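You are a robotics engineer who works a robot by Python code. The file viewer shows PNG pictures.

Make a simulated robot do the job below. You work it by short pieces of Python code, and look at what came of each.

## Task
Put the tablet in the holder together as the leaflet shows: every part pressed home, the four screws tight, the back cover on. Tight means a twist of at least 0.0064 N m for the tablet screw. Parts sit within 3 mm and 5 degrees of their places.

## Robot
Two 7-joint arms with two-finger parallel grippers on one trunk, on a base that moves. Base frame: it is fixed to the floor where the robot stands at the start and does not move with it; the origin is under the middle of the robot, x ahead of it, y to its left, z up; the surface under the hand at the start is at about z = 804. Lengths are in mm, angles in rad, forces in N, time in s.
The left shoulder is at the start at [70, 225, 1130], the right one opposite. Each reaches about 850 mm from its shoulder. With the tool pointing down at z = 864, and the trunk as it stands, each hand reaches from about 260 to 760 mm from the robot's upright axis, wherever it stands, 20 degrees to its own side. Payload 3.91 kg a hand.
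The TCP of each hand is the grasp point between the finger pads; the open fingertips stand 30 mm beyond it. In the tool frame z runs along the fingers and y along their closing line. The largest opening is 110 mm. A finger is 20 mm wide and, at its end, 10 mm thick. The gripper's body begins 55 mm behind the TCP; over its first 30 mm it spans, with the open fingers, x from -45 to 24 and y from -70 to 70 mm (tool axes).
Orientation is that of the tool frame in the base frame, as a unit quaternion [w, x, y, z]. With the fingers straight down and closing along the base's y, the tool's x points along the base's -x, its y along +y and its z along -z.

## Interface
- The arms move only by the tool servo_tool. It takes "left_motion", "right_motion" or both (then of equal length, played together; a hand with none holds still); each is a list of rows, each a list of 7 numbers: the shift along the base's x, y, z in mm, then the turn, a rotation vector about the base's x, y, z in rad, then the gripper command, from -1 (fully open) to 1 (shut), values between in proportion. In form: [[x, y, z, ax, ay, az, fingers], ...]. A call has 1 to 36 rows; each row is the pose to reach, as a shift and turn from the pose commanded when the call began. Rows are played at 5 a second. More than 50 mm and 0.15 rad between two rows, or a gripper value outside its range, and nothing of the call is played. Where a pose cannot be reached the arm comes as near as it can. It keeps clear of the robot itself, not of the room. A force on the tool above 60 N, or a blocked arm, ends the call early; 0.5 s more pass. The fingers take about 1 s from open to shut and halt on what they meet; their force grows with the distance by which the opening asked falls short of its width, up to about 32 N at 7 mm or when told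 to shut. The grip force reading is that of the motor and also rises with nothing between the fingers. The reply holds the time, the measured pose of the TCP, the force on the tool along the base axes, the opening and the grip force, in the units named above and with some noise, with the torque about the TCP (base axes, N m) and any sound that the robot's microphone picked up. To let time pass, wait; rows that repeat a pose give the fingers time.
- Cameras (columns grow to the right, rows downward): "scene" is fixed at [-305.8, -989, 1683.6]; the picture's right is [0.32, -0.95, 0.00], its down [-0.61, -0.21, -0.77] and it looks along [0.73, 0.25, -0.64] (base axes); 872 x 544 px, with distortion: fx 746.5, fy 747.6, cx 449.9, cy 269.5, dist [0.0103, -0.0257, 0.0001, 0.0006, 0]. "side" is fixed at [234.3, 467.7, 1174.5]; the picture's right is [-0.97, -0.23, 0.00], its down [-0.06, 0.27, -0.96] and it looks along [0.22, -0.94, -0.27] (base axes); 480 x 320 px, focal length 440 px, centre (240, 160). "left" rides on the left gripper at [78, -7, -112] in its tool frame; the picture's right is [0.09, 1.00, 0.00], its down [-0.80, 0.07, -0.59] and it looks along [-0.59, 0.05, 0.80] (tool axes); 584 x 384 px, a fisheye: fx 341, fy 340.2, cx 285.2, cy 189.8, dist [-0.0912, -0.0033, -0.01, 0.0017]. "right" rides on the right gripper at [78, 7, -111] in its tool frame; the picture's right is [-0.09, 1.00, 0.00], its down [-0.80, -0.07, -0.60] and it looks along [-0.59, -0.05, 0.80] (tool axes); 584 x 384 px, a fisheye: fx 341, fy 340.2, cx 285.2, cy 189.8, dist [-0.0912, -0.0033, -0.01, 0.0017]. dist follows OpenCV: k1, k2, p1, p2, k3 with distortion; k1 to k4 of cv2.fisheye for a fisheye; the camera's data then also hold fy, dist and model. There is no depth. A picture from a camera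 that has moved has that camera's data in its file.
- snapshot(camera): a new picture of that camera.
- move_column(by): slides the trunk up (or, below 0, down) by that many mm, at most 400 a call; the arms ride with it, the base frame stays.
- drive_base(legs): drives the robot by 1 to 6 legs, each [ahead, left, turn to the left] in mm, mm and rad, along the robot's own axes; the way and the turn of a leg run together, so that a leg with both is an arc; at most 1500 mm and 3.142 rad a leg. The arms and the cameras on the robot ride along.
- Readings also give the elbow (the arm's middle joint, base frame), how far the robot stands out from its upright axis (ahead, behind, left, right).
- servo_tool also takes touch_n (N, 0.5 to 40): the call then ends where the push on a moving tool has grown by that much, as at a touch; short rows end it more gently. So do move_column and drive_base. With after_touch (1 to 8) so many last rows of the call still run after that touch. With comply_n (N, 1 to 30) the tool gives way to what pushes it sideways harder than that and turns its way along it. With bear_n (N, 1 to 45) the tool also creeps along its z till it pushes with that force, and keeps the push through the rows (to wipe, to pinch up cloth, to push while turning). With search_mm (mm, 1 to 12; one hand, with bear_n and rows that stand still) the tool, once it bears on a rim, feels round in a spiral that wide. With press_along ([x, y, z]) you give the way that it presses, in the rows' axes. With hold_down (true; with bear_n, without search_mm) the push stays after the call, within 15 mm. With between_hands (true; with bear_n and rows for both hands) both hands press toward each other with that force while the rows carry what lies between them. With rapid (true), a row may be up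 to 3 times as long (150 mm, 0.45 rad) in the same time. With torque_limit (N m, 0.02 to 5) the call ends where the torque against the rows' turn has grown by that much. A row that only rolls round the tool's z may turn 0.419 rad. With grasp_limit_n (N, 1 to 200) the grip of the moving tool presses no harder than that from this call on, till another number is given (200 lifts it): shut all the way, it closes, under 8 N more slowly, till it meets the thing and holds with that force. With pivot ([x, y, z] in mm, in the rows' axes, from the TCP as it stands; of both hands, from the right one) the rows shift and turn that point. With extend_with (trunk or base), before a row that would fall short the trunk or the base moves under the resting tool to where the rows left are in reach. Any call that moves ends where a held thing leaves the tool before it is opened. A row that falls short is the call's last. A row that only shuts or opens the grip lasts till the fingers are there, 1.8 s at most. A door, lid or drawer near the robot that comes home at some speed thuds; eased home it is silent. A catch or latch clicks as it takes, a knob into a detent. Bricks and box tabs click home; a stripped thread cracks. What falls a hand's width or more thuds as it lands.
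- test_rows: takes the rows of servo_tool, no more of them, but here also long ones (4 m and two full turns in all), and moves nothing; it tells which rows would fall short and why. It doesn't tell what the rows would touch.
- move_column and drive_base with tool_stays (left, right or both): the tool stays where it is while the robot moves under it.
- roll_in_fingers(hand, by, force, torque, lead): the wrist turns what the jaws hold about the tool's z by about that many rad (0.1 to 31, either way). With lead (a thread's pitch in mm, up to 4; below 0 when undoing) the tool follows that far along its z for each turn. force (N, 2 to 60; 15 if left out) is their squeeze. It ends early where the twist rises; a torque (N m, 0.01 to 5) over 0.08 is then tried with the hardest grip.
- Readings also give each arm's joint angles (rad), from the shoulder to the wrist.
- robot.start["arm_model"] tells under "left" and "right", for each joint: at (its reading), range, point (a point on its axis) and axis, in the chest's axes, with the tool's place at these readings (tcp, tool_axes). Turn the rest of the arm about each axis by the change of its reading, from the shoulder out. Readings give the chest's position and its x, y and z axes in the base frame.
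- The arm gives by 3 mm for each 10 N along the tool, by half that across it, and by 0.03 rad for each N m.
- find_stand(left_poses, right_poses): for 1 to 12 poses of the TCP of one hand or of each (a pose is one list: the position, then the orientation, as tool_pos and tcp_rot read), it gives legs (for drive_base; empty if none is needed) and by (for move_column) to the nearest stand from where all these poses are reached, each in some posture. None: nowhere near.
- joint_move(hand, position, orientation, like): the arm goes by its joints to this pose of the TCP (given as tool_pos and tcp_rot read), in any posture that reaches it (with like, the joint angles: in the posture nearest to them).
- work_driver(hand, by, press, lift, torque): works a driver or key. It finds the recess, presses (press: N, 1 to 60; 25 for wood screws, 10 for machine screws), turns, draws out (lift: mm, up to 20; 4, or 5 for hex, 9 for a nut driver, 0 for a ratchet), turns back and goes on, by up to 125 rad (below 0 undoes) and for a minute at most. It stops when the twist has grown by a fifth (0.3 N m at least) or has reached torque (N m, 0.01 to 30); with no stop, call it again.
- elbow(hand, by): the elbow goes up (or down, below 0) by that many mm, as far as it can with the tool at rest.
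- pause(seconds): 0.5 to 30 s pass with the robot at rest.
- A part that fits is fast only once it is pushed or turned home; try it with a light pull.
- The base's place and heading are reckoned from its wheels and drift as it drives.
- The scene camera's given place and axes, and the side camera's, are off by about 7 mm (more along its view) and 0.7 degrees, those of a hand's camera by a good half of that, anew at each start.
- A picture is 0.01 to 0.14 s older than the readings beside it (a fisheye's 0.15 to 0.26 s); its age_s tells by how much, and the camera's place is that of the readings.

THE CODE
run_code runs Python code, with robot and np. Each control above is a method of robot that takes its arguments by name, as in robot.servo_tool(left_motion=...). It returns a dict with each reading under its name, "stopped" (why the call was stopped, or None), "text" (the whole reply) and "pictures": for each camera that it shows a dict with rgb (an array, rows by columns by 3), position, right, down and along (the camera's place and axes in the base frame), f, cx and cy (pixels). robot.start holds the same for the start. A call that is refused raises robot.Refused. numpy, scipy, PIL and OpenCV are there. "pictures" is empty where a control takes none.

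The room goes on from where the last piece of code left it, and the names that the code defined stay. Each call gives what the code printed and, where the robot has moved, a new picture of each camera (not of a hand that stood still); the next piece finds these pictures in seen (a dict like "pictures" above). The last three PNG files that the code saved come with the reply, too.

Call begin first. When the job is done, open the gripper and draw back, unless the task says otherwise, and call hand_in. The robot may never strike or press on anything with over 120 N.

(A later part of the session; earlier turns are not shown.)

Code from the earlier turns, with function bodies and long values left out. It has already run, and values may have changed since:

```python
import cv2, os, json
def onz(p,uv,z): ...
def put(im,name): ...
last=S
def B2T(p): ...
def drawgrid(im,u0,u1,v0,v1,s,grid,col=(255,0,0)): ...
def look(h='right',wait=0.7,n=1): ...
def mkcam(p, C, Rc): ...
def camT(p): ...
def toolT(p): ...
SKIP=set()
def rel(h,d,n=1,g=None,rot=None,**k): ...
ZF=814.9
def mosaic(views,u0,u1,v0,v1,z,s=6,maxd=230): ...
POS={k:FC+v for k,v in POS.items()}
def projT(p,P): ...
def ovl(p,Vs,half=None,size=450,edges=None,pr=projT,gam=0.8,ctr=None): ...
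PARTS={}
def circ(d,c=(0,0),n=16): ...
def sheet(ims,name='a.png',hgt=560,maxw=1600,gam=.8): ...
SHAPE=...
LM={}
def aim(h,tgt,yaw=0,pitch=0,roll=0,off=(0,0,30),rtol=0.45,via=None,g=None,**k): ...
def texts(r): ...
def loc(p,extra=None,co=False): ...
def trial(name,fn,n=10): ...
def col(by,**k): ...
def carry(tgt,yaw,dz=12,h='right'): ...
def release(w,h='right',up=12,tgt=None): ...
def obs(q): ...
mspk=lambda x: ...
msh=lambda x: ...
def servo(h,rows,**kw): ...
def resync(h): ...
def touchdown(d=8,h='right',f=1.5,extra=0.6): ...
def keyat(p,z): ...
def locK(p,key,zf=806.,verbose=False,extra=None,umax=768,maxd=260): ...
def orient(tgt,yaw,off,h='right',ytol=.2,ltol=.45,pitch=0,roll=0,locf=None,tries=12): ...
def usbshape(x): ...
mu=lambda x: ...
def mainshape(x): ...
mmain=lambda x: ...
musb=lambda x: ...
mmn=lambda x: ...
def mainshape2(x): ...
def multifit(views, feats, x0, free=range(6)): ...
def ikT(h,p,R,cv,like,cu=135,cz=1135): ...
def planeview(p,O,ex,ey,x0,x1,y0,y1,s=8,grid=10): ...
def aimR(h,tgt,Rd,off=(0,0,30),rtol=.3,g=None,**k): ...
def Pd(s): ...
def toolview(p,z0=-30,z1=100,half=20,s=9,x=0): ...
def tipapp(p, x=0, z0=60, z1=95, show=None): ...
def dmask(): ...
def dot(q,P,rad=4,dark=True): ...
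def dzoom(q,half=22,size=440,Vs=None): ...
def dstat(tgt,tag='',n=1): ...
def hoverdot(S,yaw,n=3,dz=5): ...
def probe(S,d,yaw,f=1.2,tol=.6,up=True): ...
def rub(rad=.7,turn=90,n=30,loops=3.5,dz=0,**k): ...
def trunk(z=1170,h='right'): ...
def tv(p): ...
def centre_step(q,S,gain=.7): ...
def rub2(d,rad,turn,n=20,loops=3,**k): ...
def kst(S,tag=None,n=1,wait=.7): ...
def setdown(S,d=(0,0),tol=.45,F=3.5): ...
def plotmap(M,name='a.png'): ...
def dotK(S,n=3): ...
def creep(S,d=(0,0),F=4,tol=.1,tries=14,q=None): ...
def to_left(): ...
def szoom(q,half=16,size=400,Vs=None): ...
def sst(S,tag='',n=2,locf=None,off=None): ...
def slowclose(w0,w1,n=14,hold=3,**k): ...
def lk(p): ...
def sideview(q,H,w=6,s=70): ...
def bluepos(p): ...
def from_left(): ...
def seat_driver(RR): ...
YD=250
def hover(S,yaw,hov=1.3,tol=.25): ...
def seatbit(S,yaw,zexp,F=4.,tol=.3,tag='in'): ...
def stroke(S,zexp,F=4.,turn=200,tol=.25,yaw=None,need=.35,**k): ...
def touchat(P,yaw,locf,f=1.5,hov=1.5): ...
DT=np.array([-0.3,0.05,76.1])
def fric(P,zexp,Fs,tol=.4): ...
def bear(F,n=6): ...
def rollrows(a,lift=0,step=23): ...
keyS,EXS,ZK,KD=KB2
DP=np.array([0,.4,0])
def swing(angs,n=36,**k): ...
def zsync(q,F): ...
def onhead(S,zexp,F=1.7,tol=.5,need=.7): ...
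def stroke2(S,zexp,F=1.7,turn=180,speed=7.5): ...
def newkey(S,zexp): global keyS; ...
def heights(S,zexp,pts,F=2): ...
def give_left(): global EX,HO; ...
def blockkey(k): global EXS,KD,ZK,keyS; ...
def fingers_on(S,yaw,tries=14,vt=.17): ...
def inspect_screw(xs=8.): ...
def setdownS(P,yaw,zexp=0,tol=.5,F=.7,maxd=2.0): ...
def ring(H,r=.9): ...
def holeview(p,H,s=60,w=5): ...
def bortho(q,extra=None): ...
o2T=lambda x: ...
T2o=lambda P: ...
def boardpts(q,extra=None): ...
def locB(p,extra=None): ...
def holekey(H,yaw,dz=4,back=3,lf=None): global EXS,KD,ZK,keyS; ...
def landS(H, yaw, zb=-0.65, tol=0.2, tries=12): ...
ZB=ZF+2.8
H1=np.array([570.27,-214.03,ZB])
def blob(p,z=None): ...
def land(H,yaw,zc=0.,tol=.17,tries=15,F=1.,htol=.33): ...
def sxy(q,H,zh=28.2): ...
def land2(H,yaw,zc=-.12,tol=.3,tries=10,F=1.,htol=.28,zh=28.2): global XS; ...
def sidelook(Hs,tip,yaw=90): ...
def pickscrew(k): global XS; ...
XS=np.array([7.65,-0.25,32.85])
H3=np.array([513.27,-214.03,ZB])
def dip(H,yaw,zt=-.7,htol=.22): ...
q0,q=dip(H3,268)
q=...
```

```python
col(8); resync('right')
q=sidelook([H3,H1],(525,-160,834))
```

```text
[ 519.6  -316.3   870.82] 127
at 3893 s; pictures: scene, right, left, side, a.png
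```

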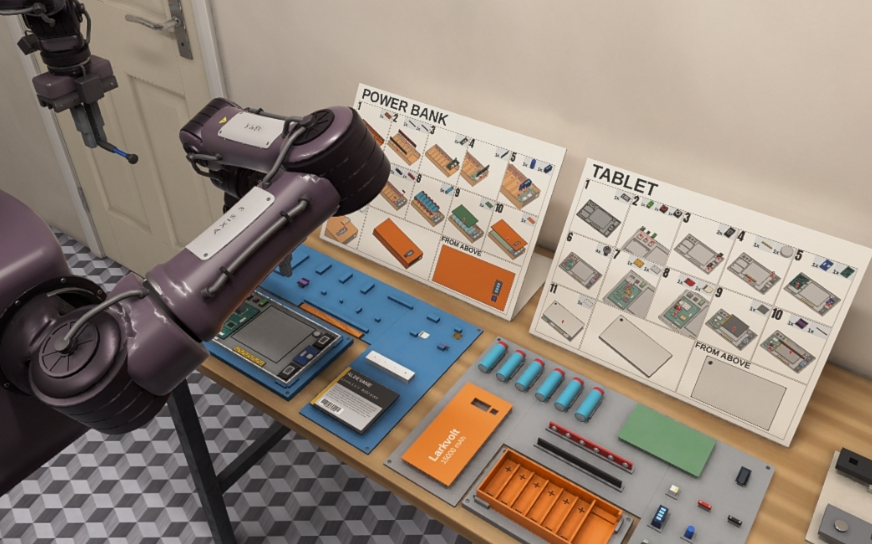

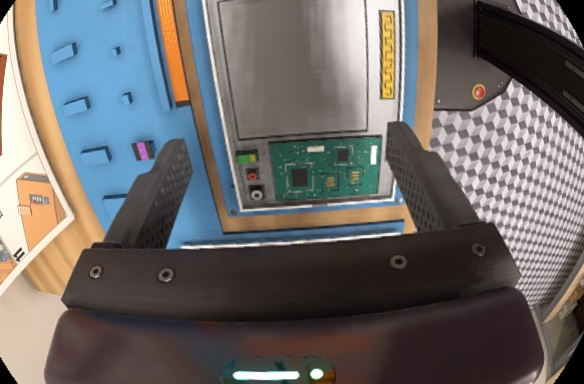

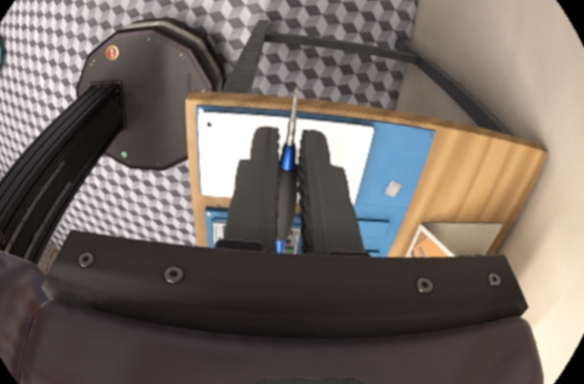

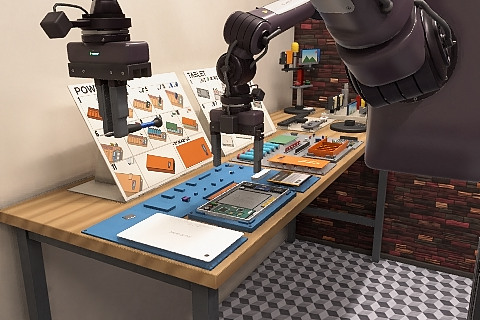

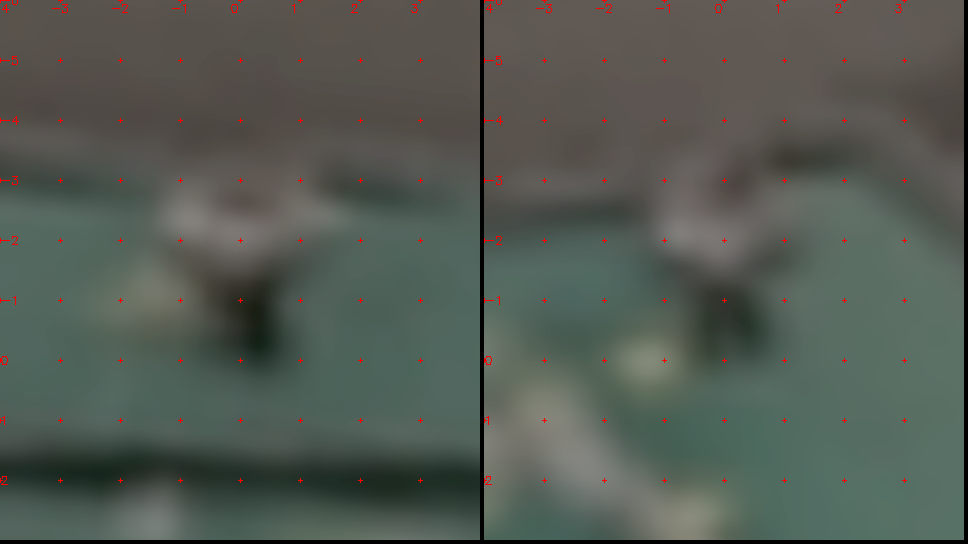

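```python
pS3=pickscrew(3)
aim('right',(580,-470,850),150); UV=[]
for a in [(548,-365,835,110),(530,-385,835,170)]:
    aim('right',a[:3],a[3]); UV.append(obs(loc(look('right',n=4)))); print(UV[-1]['n'])
put(drawgrid(mosaic(UV,520,600,-415,-375,ZF+3,s=12),520,600,-415,-375,12,5),'a.png')
```

```text
orient 1 [0.05 0.27 0.15]
[[ 605.5  -542.49  813.6 ]
 [ 605.48 -542.54  813.6 ]
 [ 605.54 -542.73  813.6 ]
 [ 605.64 -542.77  814.2 ]] 46
  down [-0.3   0.28  0.39] [180.16  -0.2    0.03] F [ 0.15 -0.06 -0.08] w 9.5 0.1
  down [-0.35  0.27  0.39] [180.16  -0.25   0.03] F [-0.22 -0.18  0.19] w 9.5 0.0
  down [-0.31  0.29  0.39] [180.16  -0.23   0.03] F [-0.1  -0.03  0.06] w 9.5 0.0
  down [-0.3   0.22  0.39] [180.16  -0.22   0.04] F [-0.73  0.98  1.7 ] w 9.4 0.0
  down [-0.49  0.56  0.5 ] [180.15  -0.17   0.03] F [-0.02  0.17 -0.18] w 9.5 0.0
  down [-0.4   0.46  0.39] [180.16  -0.18   0.04] F [-0.24  0.55  0.95] w 9.4 0.1
  down [0.5  0.1  0.38] [180.15  -0.12  -0.01] F [-0.54  0.11  0.84] w 9.5 0.2
[]
  closed [0.37 0.22 0.37] [180.08  -0.27   0.04] F [-1.76  0.18  1.69] w 2.1 7.4
x by geometry 6.7 6.83
  up [ 0.34 -0.   12.13] [180.07  -0.38   0.16] F [ 0.02 -0.09 -0.3 ] w 2.1 7.0
  side [ 3.7   7.85 12.58] [180.05  -0.27   0.17] F [-0.1  -0.03  0.05] w 2.1 7.6
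[0.11 0.01]
92
141
at 3952 s; pictures: scene, right, left, side, b.png, a.png
```

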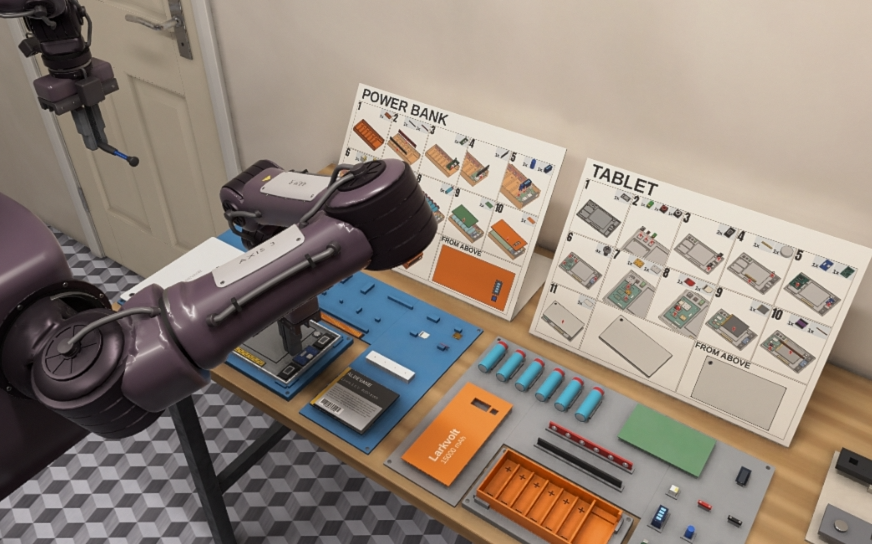

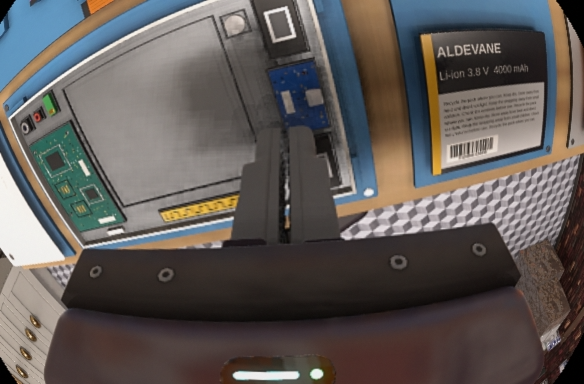

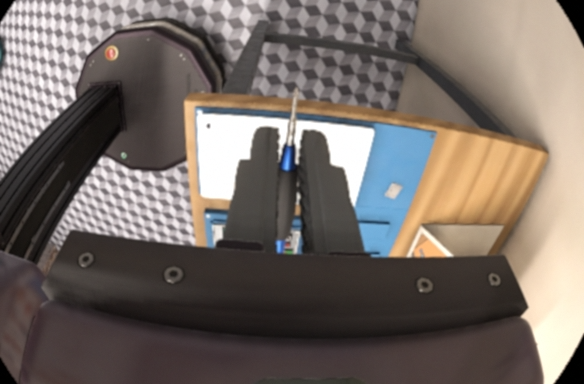

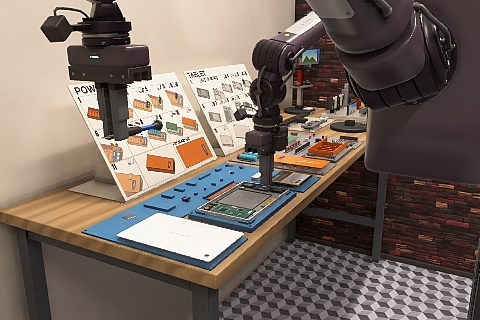

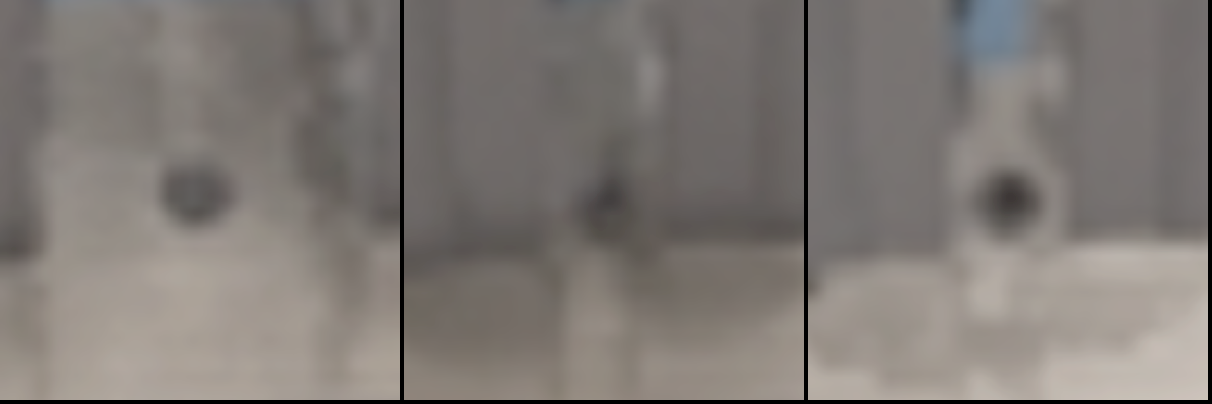

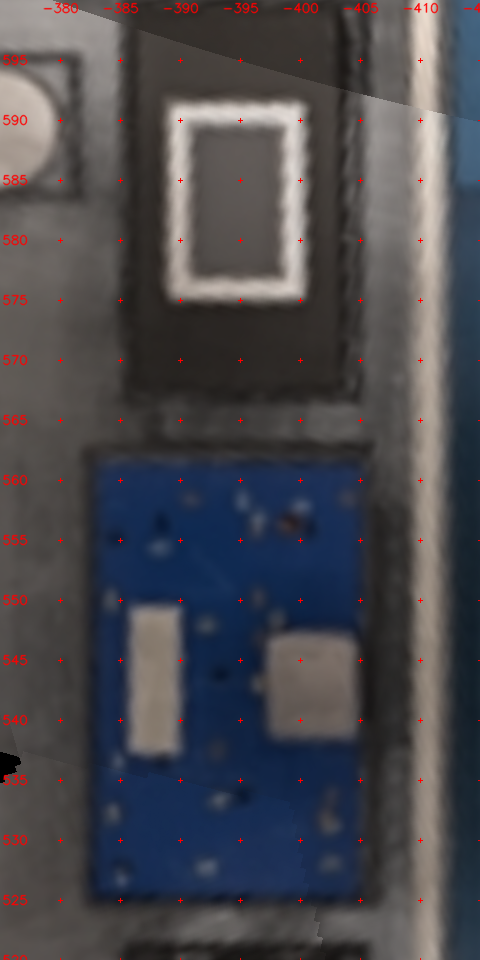

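```python
import inspect
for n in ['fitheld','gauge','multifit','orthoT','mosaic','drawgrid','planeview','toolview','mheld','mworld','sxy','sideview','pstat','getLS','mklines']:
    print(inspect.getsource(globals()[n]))
print(XS,DT,DP,YD,SKIP); print(POS); print(list(SHAPE),list(PARTS)); print({k:np.round(v,2).tolist() if not isinstance(v,(list,dict)) else v for k,v in LM.items()} if isinstance(LM,dict) else LM)
```

```text
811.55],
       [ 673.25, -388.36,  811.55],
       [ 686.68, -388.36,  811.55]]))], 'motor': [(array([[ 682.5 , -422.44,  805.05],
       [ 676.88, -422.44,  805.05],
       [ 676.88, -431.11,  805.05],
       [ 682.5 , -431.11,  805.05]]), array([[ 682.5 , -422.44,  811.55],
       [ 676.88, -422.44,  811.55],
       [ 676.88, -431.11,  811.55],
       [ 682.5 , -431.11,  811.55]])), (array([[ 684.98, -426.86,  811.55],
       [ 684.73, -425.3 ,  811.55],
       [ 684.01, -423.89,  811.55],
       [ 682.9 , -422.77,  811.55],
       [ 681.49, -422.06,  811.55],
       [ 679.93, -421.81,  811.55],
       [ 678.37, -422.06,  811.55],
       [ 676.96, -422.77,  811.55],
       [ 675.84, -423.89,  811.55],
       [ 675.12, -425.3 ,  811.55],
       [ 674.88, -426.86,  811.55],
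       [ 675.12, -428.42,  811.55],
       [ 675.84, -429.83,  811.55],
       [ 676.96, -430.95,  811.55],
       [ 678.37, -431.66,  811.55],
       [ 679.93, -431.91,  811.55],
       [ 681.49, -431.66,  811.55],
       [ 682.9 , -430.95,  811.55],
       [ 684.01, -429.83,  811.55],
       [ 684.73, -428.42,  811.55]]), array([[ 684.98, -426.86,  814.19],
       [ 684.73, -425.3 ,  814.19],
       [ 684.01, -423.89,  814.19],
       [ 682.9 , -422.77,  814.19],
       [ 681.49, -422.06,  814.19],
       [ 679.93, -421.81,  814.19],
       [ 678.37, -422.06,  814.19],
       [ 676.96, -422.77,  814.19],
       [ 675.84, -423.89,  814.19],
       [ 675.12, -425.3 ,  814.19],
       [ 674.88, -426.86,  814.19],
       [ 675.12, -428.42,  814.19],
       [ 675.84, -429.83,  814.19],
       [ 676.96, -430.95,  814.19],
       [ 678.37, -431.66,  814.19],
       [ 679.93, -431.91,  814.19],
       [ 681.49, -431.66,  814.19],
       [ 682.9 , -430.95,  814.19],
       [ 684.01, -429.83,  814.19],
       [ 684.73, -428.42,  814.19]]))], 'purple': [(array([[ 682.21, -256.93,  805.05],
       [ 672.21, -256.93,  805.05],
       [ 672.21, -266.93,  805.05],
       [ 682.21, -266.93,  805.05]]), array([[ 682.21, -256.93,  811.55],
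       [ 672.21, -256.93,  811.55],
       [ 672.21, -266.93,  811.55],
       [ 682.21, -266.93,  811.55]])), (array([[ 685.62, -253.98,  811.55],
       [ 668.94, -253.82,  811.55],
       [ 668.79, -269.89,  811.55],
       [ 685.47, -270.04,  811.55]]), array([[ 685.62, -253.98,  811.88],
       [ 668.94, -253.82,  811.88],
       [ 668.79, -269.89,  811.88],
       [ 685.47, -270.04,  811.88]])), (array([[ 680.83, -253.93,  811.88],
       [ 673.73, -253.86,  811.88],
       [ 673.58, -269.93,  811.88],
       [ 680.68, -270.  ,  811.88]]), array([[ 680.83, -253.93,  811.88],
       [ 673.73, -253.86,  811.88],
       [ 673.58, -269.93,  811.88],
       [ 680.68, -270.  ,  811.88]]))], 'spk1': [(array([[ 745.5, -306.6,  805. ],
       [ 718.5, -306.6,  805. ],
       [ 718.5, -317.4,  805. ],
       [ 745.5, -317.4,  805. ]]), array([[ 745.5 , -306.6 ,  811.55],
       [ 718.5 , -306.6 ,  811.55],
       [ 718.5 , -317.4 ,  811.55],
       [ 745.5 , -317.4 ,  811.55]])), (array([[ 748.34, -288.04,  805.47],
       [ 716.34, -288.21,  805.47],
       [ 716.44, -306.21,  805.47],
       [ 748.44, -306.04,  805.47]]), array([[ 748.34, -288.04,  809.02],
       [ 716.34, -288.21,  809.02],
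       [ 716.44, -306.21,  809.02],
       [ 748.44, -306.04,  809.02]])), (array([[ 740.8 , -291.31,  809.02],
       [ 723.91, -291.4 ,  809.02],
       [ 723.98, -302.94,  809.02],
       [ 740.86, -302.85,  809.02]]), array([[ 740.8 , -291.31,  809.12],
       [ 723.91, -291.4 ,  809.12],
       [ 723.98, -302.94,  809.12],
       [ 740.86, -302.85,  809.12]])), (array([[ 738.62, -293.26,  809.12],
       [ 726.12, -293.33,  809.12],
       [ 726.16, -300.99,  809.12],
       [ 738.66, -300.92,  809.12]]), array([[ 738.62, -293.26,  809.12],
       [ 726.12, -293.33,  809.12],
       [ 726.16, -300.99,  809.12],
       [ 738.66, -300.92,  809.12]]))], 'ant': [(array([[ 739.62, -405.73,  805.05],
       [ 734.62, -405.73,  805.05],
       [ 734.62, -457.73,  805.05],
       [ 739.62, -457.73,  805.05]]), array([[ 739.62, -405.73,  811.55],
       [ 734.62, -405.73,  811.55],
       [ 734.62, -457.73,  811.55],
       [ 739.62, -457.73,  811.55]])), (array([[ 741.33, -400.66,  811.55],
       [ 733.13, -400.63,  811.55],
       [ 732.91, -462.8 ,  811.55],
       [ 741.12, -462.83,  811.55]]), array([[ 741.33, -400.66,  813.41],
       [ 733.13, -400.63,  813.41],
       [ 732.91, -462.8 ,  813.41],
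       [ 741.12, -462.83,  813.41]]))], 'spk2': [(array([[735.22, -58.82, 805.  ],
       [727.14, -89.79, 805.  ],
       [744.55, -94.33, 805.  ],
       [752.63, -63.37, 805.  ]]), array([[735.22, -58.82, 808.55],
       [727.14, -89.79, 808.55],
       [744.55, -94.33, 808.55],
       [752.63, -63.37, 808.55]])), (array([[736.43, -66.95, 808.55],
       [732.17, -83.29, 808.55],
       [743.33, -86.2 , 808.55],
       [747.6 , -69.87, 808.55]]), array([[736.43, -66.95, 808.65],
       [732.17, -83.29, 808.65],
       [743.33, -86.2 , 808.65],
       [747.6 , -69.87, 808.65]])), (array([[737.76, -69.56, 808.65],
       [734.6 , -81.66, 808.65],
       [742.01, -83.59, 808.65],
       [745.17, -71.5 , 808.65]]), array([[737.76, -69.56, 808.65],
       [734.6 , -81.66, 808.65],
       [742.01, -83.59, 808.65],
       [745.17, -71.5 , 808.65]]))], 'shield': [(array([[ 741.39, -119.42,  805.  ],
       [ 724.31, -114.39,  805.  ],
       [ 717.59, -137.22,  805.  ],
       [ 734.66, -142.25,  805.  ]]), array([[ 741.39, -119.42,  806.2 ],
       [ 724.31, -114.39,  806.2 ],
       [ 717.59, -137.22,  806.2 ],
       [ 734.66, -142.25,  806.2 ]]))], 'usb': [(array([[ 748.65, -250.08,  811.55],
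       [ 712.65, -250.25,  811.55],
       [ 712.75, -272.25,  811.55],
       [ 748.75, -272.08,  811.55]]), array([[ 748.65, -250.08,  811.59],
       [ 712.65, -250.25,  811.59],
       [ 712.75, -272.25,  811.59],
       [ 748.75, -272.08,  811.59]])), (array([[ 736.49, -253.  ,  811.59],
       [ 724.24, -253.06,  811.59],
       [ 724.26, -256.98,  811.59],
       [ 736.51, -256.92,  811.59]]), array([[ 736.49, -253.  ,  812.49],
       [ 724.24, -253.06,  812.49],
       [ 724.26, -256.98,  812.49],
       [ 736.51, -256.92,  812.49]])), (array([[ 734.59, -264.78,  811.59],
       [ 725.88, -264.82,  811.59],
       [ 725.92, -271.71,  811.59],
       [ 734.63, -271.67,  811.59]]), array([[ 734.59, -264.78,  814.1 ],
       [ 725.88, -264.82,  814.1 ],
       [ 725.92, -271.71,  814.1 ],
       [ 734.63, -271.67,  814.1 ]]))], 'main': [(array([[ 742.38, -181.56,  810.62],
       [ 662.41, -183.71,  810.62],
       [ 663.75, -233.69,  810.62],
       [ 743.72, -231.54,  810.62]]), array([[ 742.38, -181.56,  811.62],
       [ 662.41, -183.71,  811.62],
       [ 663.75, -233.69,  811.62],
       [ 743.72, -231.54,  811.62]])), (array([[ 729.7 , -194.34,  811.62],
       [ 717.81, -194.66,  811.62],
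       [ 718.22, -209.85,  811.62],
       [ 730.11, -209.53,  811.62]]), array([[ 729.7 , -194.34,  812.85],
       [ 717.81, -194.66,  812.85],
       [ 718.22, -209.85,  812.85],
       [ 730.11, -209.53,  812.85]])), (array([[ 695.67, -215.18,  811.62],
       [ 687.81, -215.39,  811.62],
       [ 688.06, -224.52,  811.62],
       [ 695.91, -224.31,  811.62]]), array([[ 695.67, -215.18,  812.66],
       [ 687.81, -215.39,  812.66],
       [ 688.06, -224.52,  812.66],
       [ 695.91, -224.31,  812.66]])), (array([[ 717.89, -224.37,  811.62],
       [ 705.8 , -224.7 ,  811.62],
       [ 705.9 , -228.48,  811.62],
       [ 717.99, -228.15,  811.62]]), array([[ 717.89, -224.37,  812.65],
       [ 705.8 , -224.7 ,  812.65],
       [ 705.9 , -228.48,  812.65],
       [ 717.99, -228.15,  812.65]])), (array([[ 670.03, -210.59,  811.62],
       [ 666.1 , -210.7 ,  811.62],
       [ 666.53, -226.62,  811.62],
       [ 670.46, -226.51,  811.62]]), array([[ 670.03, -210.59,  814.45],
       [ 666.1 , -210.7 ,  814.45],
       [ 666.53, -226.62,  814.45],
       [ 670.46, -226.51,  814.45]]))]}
at 3952 s; pictures: none, as the robot has not moved
```

```python
out=inspect_screw(7.0)
```

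```text
2.1
at 3998 s; pictures: scene, right, side, a.png
```

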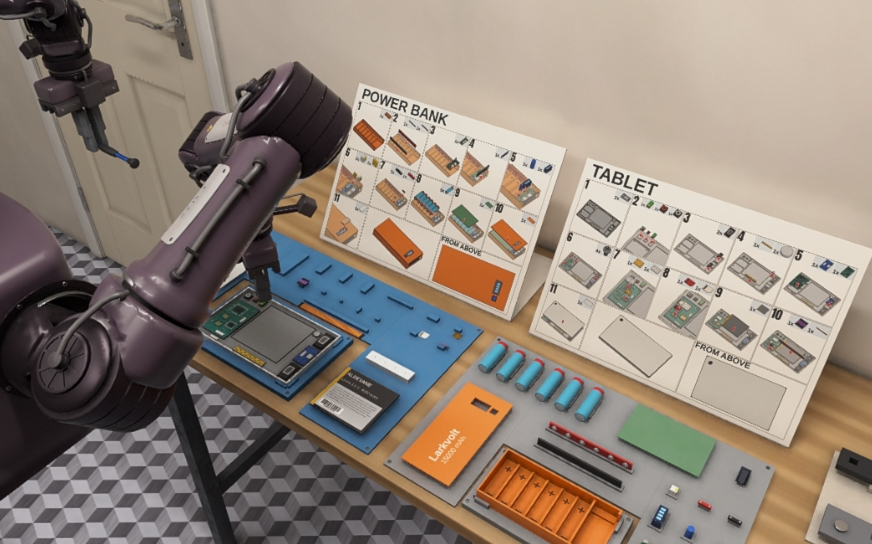

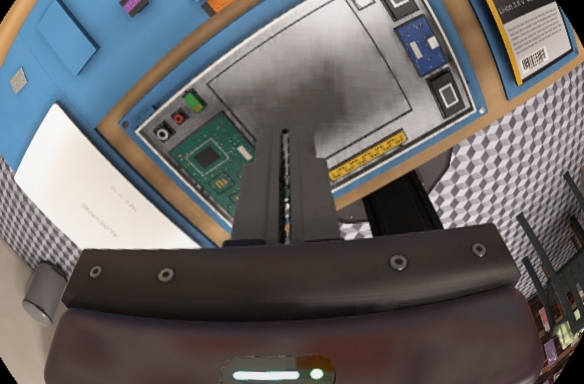

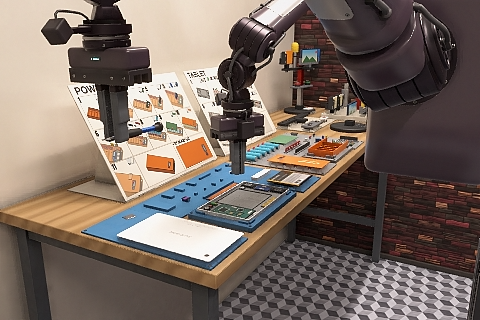

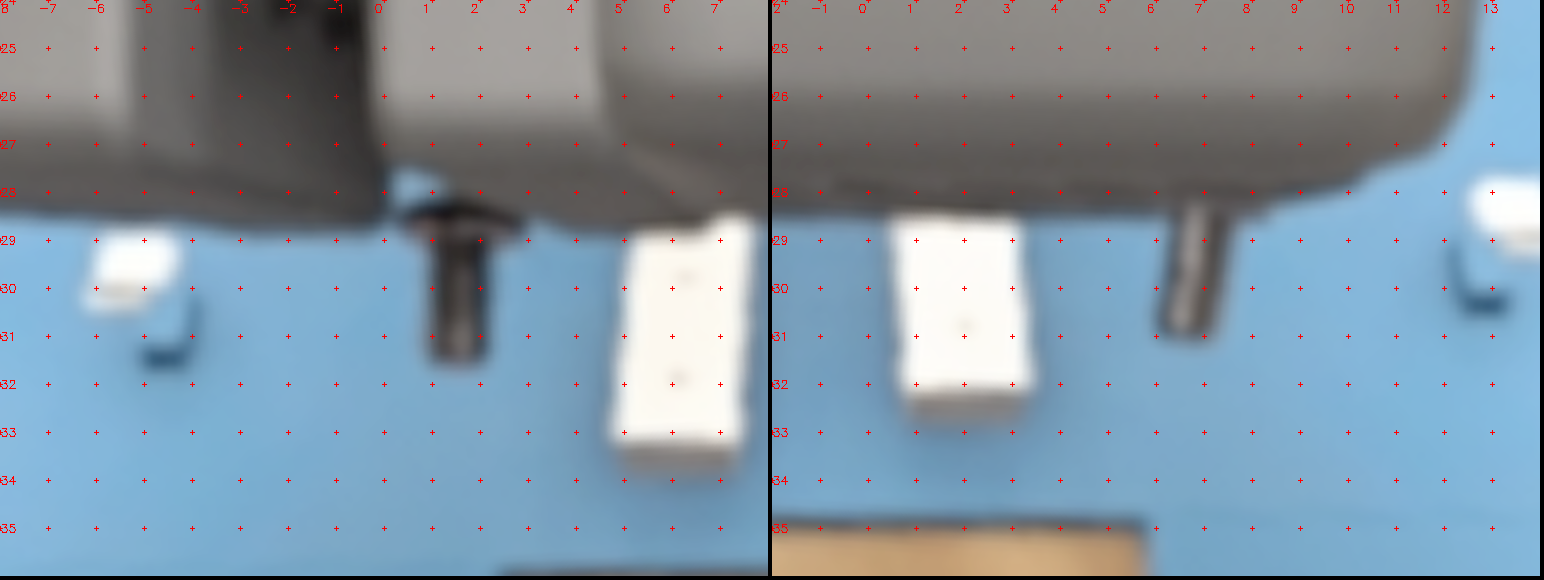

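```python
print(H1,ZB,last['chest position'])
XS=np.array([6.6,-.25,32.85]); H4=np.array([556.27,-399.03,H1[2]])
aim('right',(560,-360,880),48,0); trunk(1165); obs(loc(look('right')))
holekey(H4,48,dz=7,back=7,lf=loc)
q=keyS; d=dot(q,H4+[0,0,.2],rad=3); print(d,projT(q,H4+[0,0,.2]))
if d is not None: print(B2T(onz(q,d[None],H4[2]+.2))-H4)
t,R=toolT(q); print(t+R@XS-H4,blob(q))
C4=np.c_[circ(2.4)+H4[:2],np.full(16,H4[2]+.2)]
sheet([ovl(q,[C4],half=40,size=640),ovl(q,[C4],half=14,size=640)],hgt=640,gam=1)
```

```text
[ 570.27 -214.03  817.7 ] 817.6999999999999 [  54.93 -301.75 1146.34]
orient 1 [0.23 0.24 0.23]
86 [-1.22  0.21  0.75]
None [281.72 110.29]
[4.05 5.45 7.73] [ 0.22 -5.42]
at 4008 s; pictures: scene, right, left, side, a.png
```

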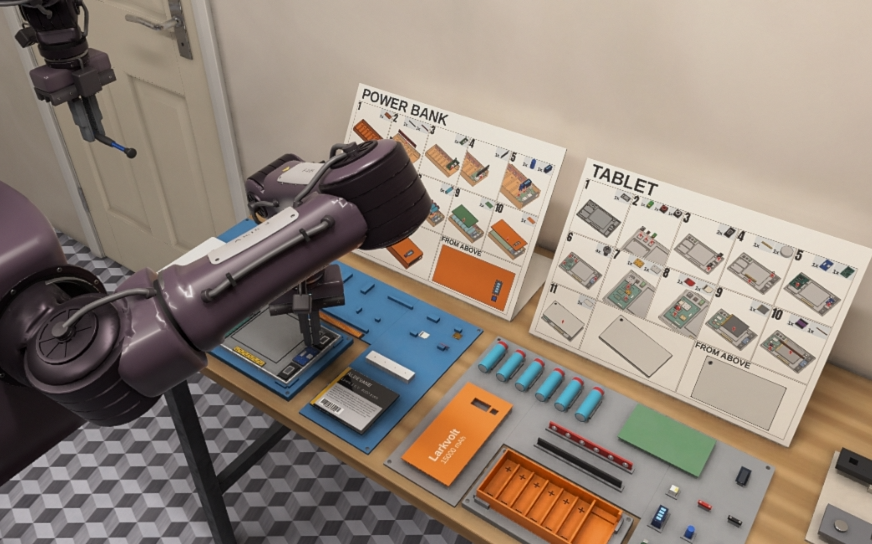

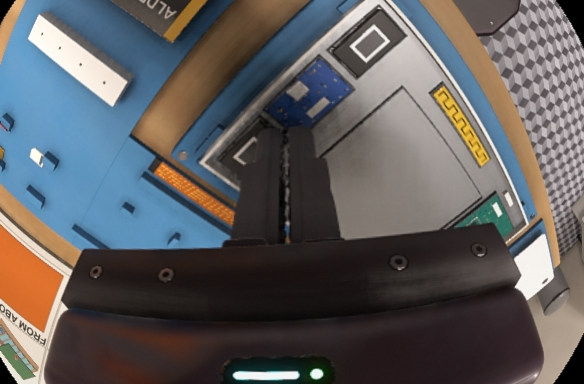

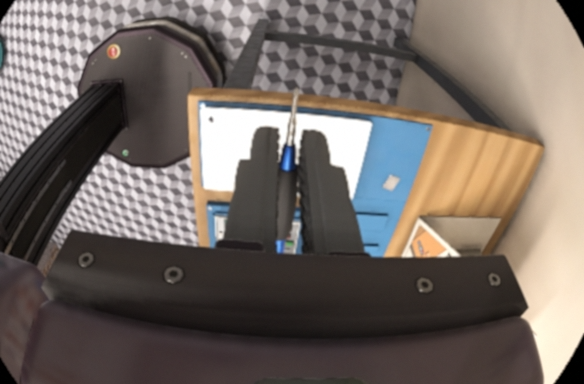

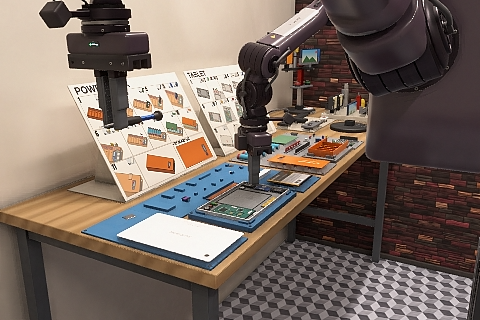

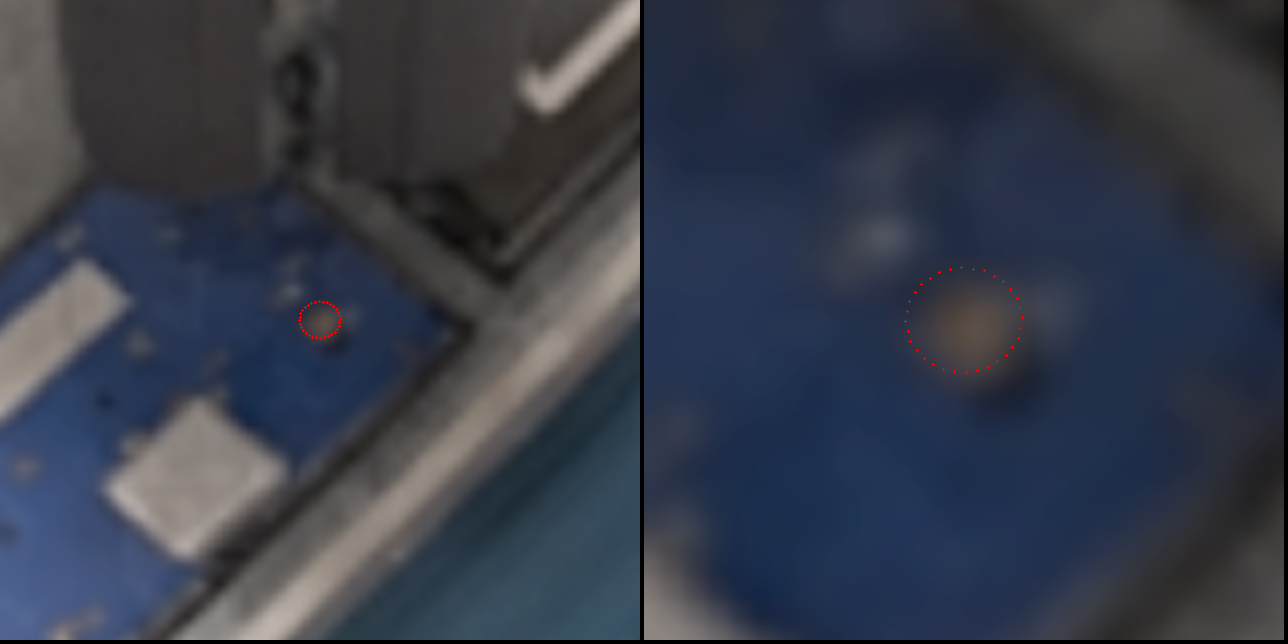

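```python
def tan(q,P,rad=3.5):
    c=projT(q,np.array(P,float)); im=q['rgb'].astype(float); g=im[...,0]-im[...,2]*.6
    for it in range(3):
        x0,y0=int(round(c[0])),int(round(c[1])); Y,X=np.mgrid[y0-7:y0+8,x0-7:x0+8]; w=g[y0-7:y0+8,x0-7:x0+8]; r=np.hypot(X-c[0],Y-c[1])
        bg=np.median(w[(r>rad)&(r<rad+2.5)]); d=np.clip(w-bg,0,None)*(r<rad); d=np.clip(d-.25*d.max(),0,None); c=np.array([(d*X).sum(),(d*Y).sum()])/d.sum()
    return c
d=tan(keyS,H4); print(d,B2T(onz(keyS,d[None],H4[2]+.2))-H4, last['right_grip_width'])
z1=szoom(keyS,half=16,size=500)
aim('right',(550,-360,824),48,off=XS); q=obs(loc(look('right',n=6))); print(blob(q),q['n']); d=tan(q,H4); print(B2T(onz(q,d[None],H4[2]+.2))-H4)
sheet([z1,szoom(q,half=16,size=500),ovl(q,[C4],half=14,size=500)],hgt=500,gam=1)
```

```text
[281.19 109.86] [ 0.01 -0.34  0.2 ] 2.1
[0.17 0.1 ] 96
[ 0.51 -0.84  0.2 ]
at 4009 s; pictures: scene, right, side, a.png
```

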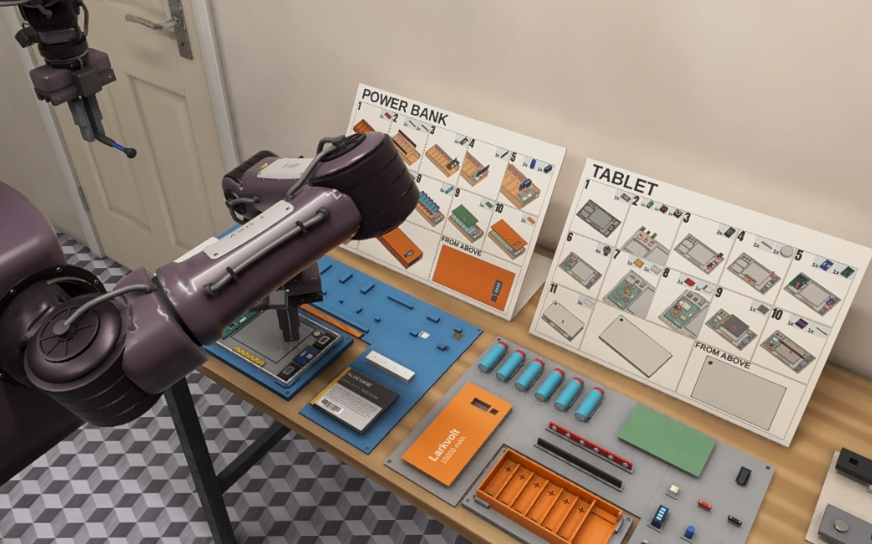

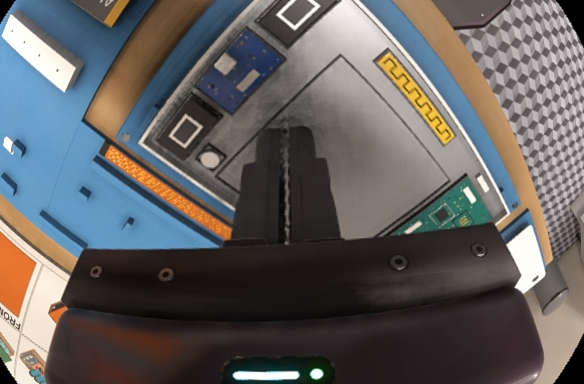

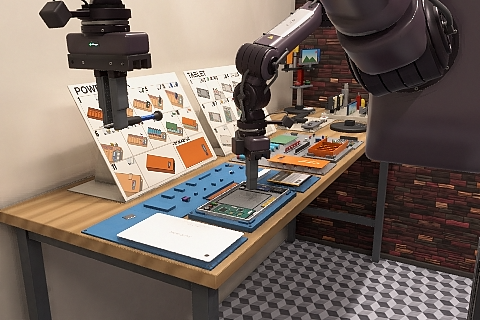

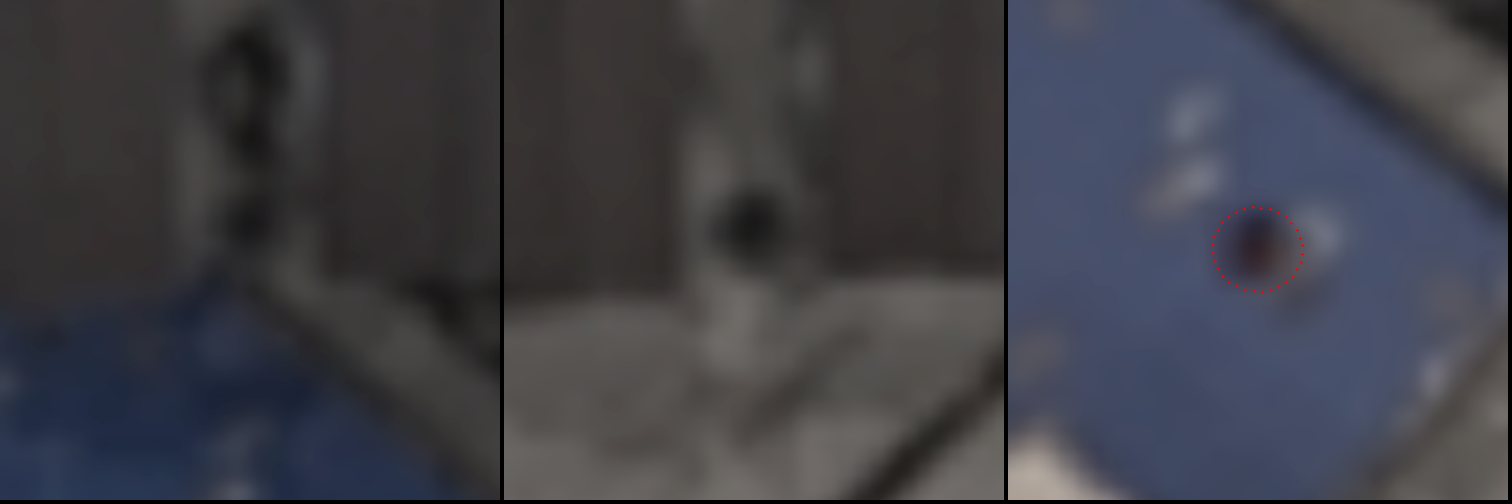

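```python
aim('right',H4+[2,2,6],48,off=XS); qa=obs(loc(look('right',n=4))); qb=lk(qa); print(camT(qb)[0]-camT(qa)[0],qa['n'],qb['n'],qb['rms'])
d=tan(qb,H4); print(B2T(onz(qb,d[None],H4[2]+.2))-H4)
aim('right',H4+[0,0,4],48,off=XS); qa=obs(loc(look('right',n=4))); qb=lk(qa); print(camT(qb)[0]-camT(qa)[0],qa['n'],qb['n'],qb['rms'])
d=tan(qb,H4); print(B2T(onz(qb,d[None],H4[2]+.2))-H4)
sheet([szoom(qb,half=16,size=600,Vs=[C4]),szoom(qb,half=45,size=600,Vs=[C4])],hgt=600,gam=.9)
```

```text
[-0.   -0.12 -0.23] 74 106 0.3419676996308578
[-0.16 -0.17  0.2 ]
[ 0.19 -0.16 -0.36] 73 103 0.40336920213938726
[-0.03 -0.19  0.2 ]
at 4012 s; pictures: scene, right, side, a.png
```

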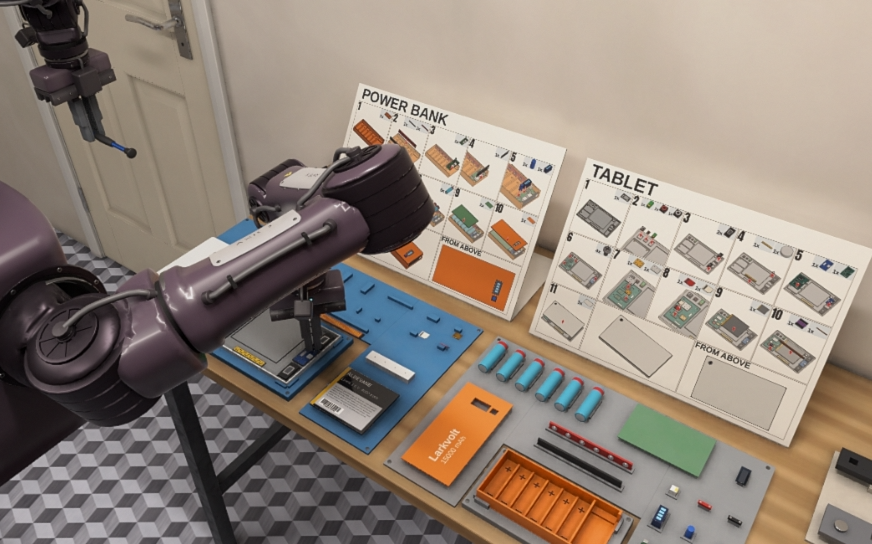

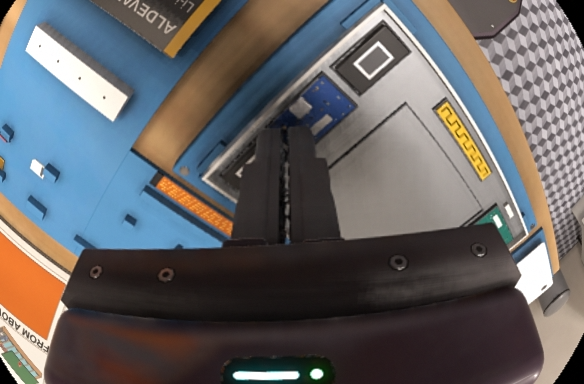

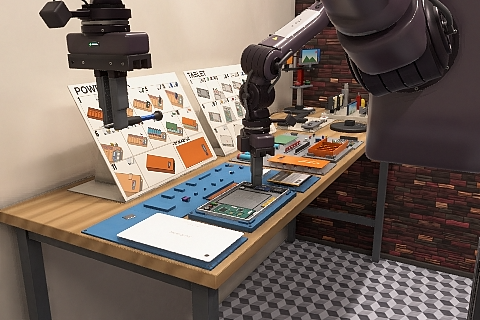

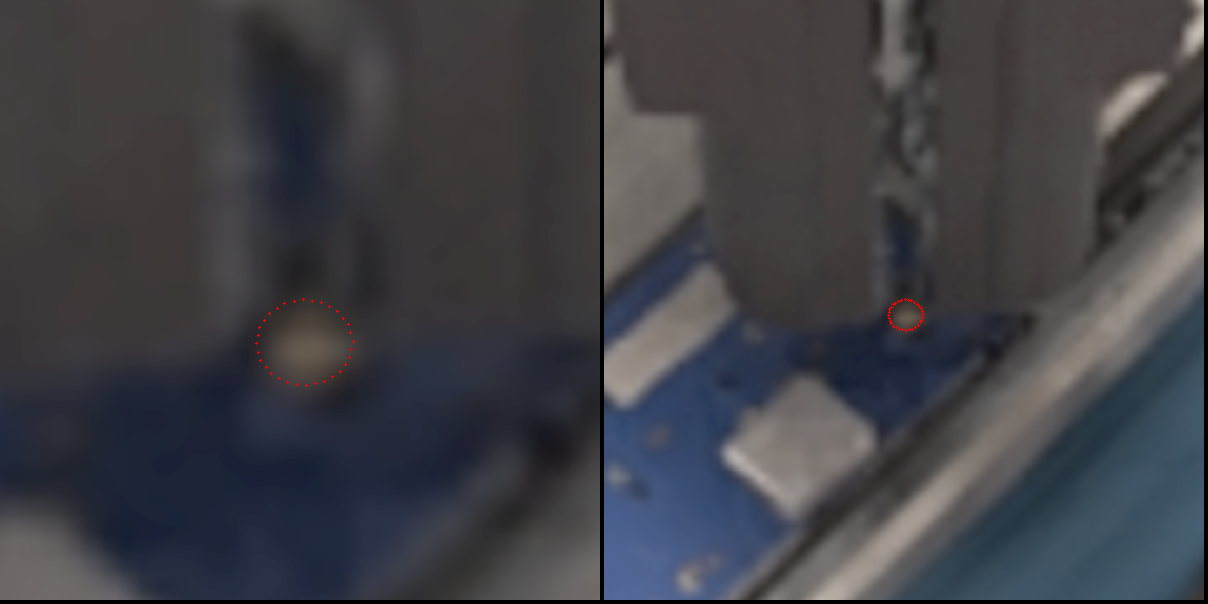

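```python
Cb,Rb=camT(qb); Ca,Ra=camT(qa)
keyS=mkcam(qb,Cb+[0,0.05,0.15],Rb); keyS['raw']=qb['raw']; keyS['n']=qb['n']
q0,q=dip(H4+[0,-.05,0],48)
sheet([szoom(q0,half=16,size=500,Vs=[C4]),szoom(q,half=16,size=500,Vs=[C4]),szoom(q,half=45,size=500,Vs=[C4])],hgt=500,gam=.8)
```

```text
hover [ 0.16 -0.08  1.99] [47.78  0.   -0.28] F [ 0.23 -0.1  -0.03] w 2.1 7.6
STOP the held thing left the tool; the commanded pose is now the measured one
  down [0.24 0.39 0.41] [47.79  0.27 -0.17] F [0.33 0.06 0.12] w 0.0 25.3
[ 0.02 -0.42] [1.47 6.76] []
at 4034 s; pictures: scene, right, side, a.png
```

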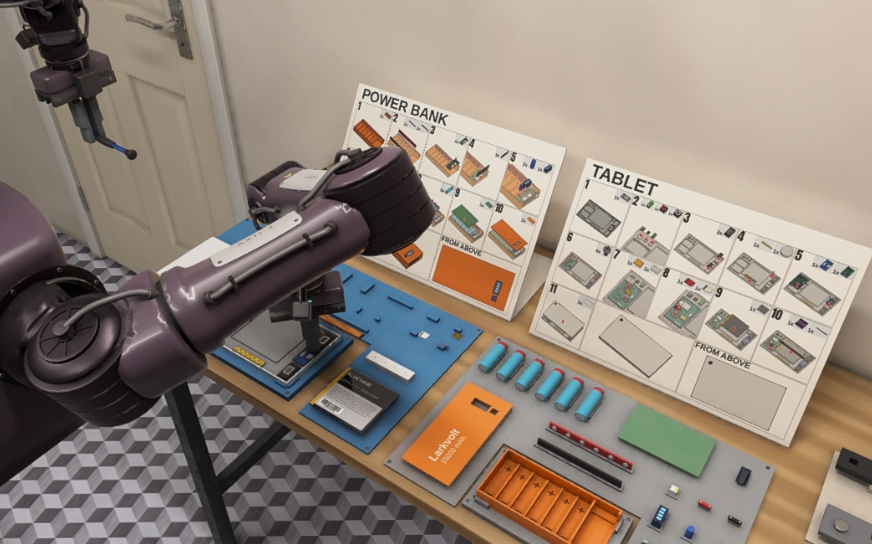

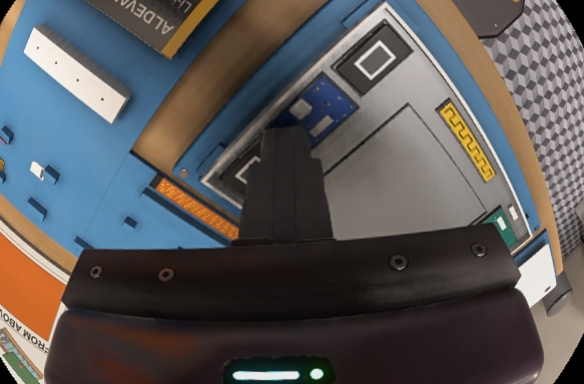

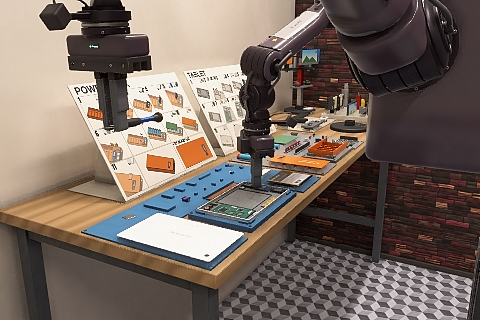

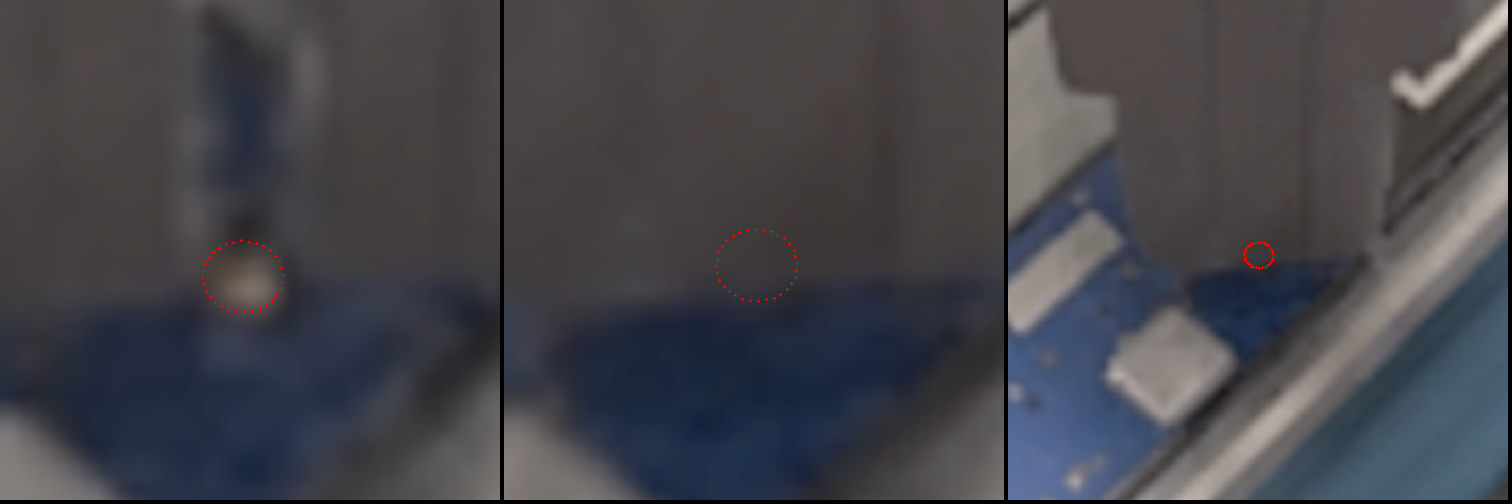

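```python
resync('right'); col(8); q=sst(H4,'up',n=6)
aim('right',H4+[8,9,9],48,off=XS); q2=sst(H4,'back',n=8)
sheet([ovl(q,[C4],half=45,size=640),ovl(q2,[C4],half=45,size=640),ovl(q2,[C4],half=14,size=640)],hgt=520,gam=.8)
```

```text
up [-0.14  0.2   7.82] [47.78  0.14 -0.18] F [-0.07  0.1  -0.07] w 0.0 25.7
  back [7.51 8.42 8.68] [47.68  0.08 -0.19] F [ 0.08 -0.03  0.37] w 0.0 24.9
at 4037 s; pictures: scene, right, left, side, a.png
```

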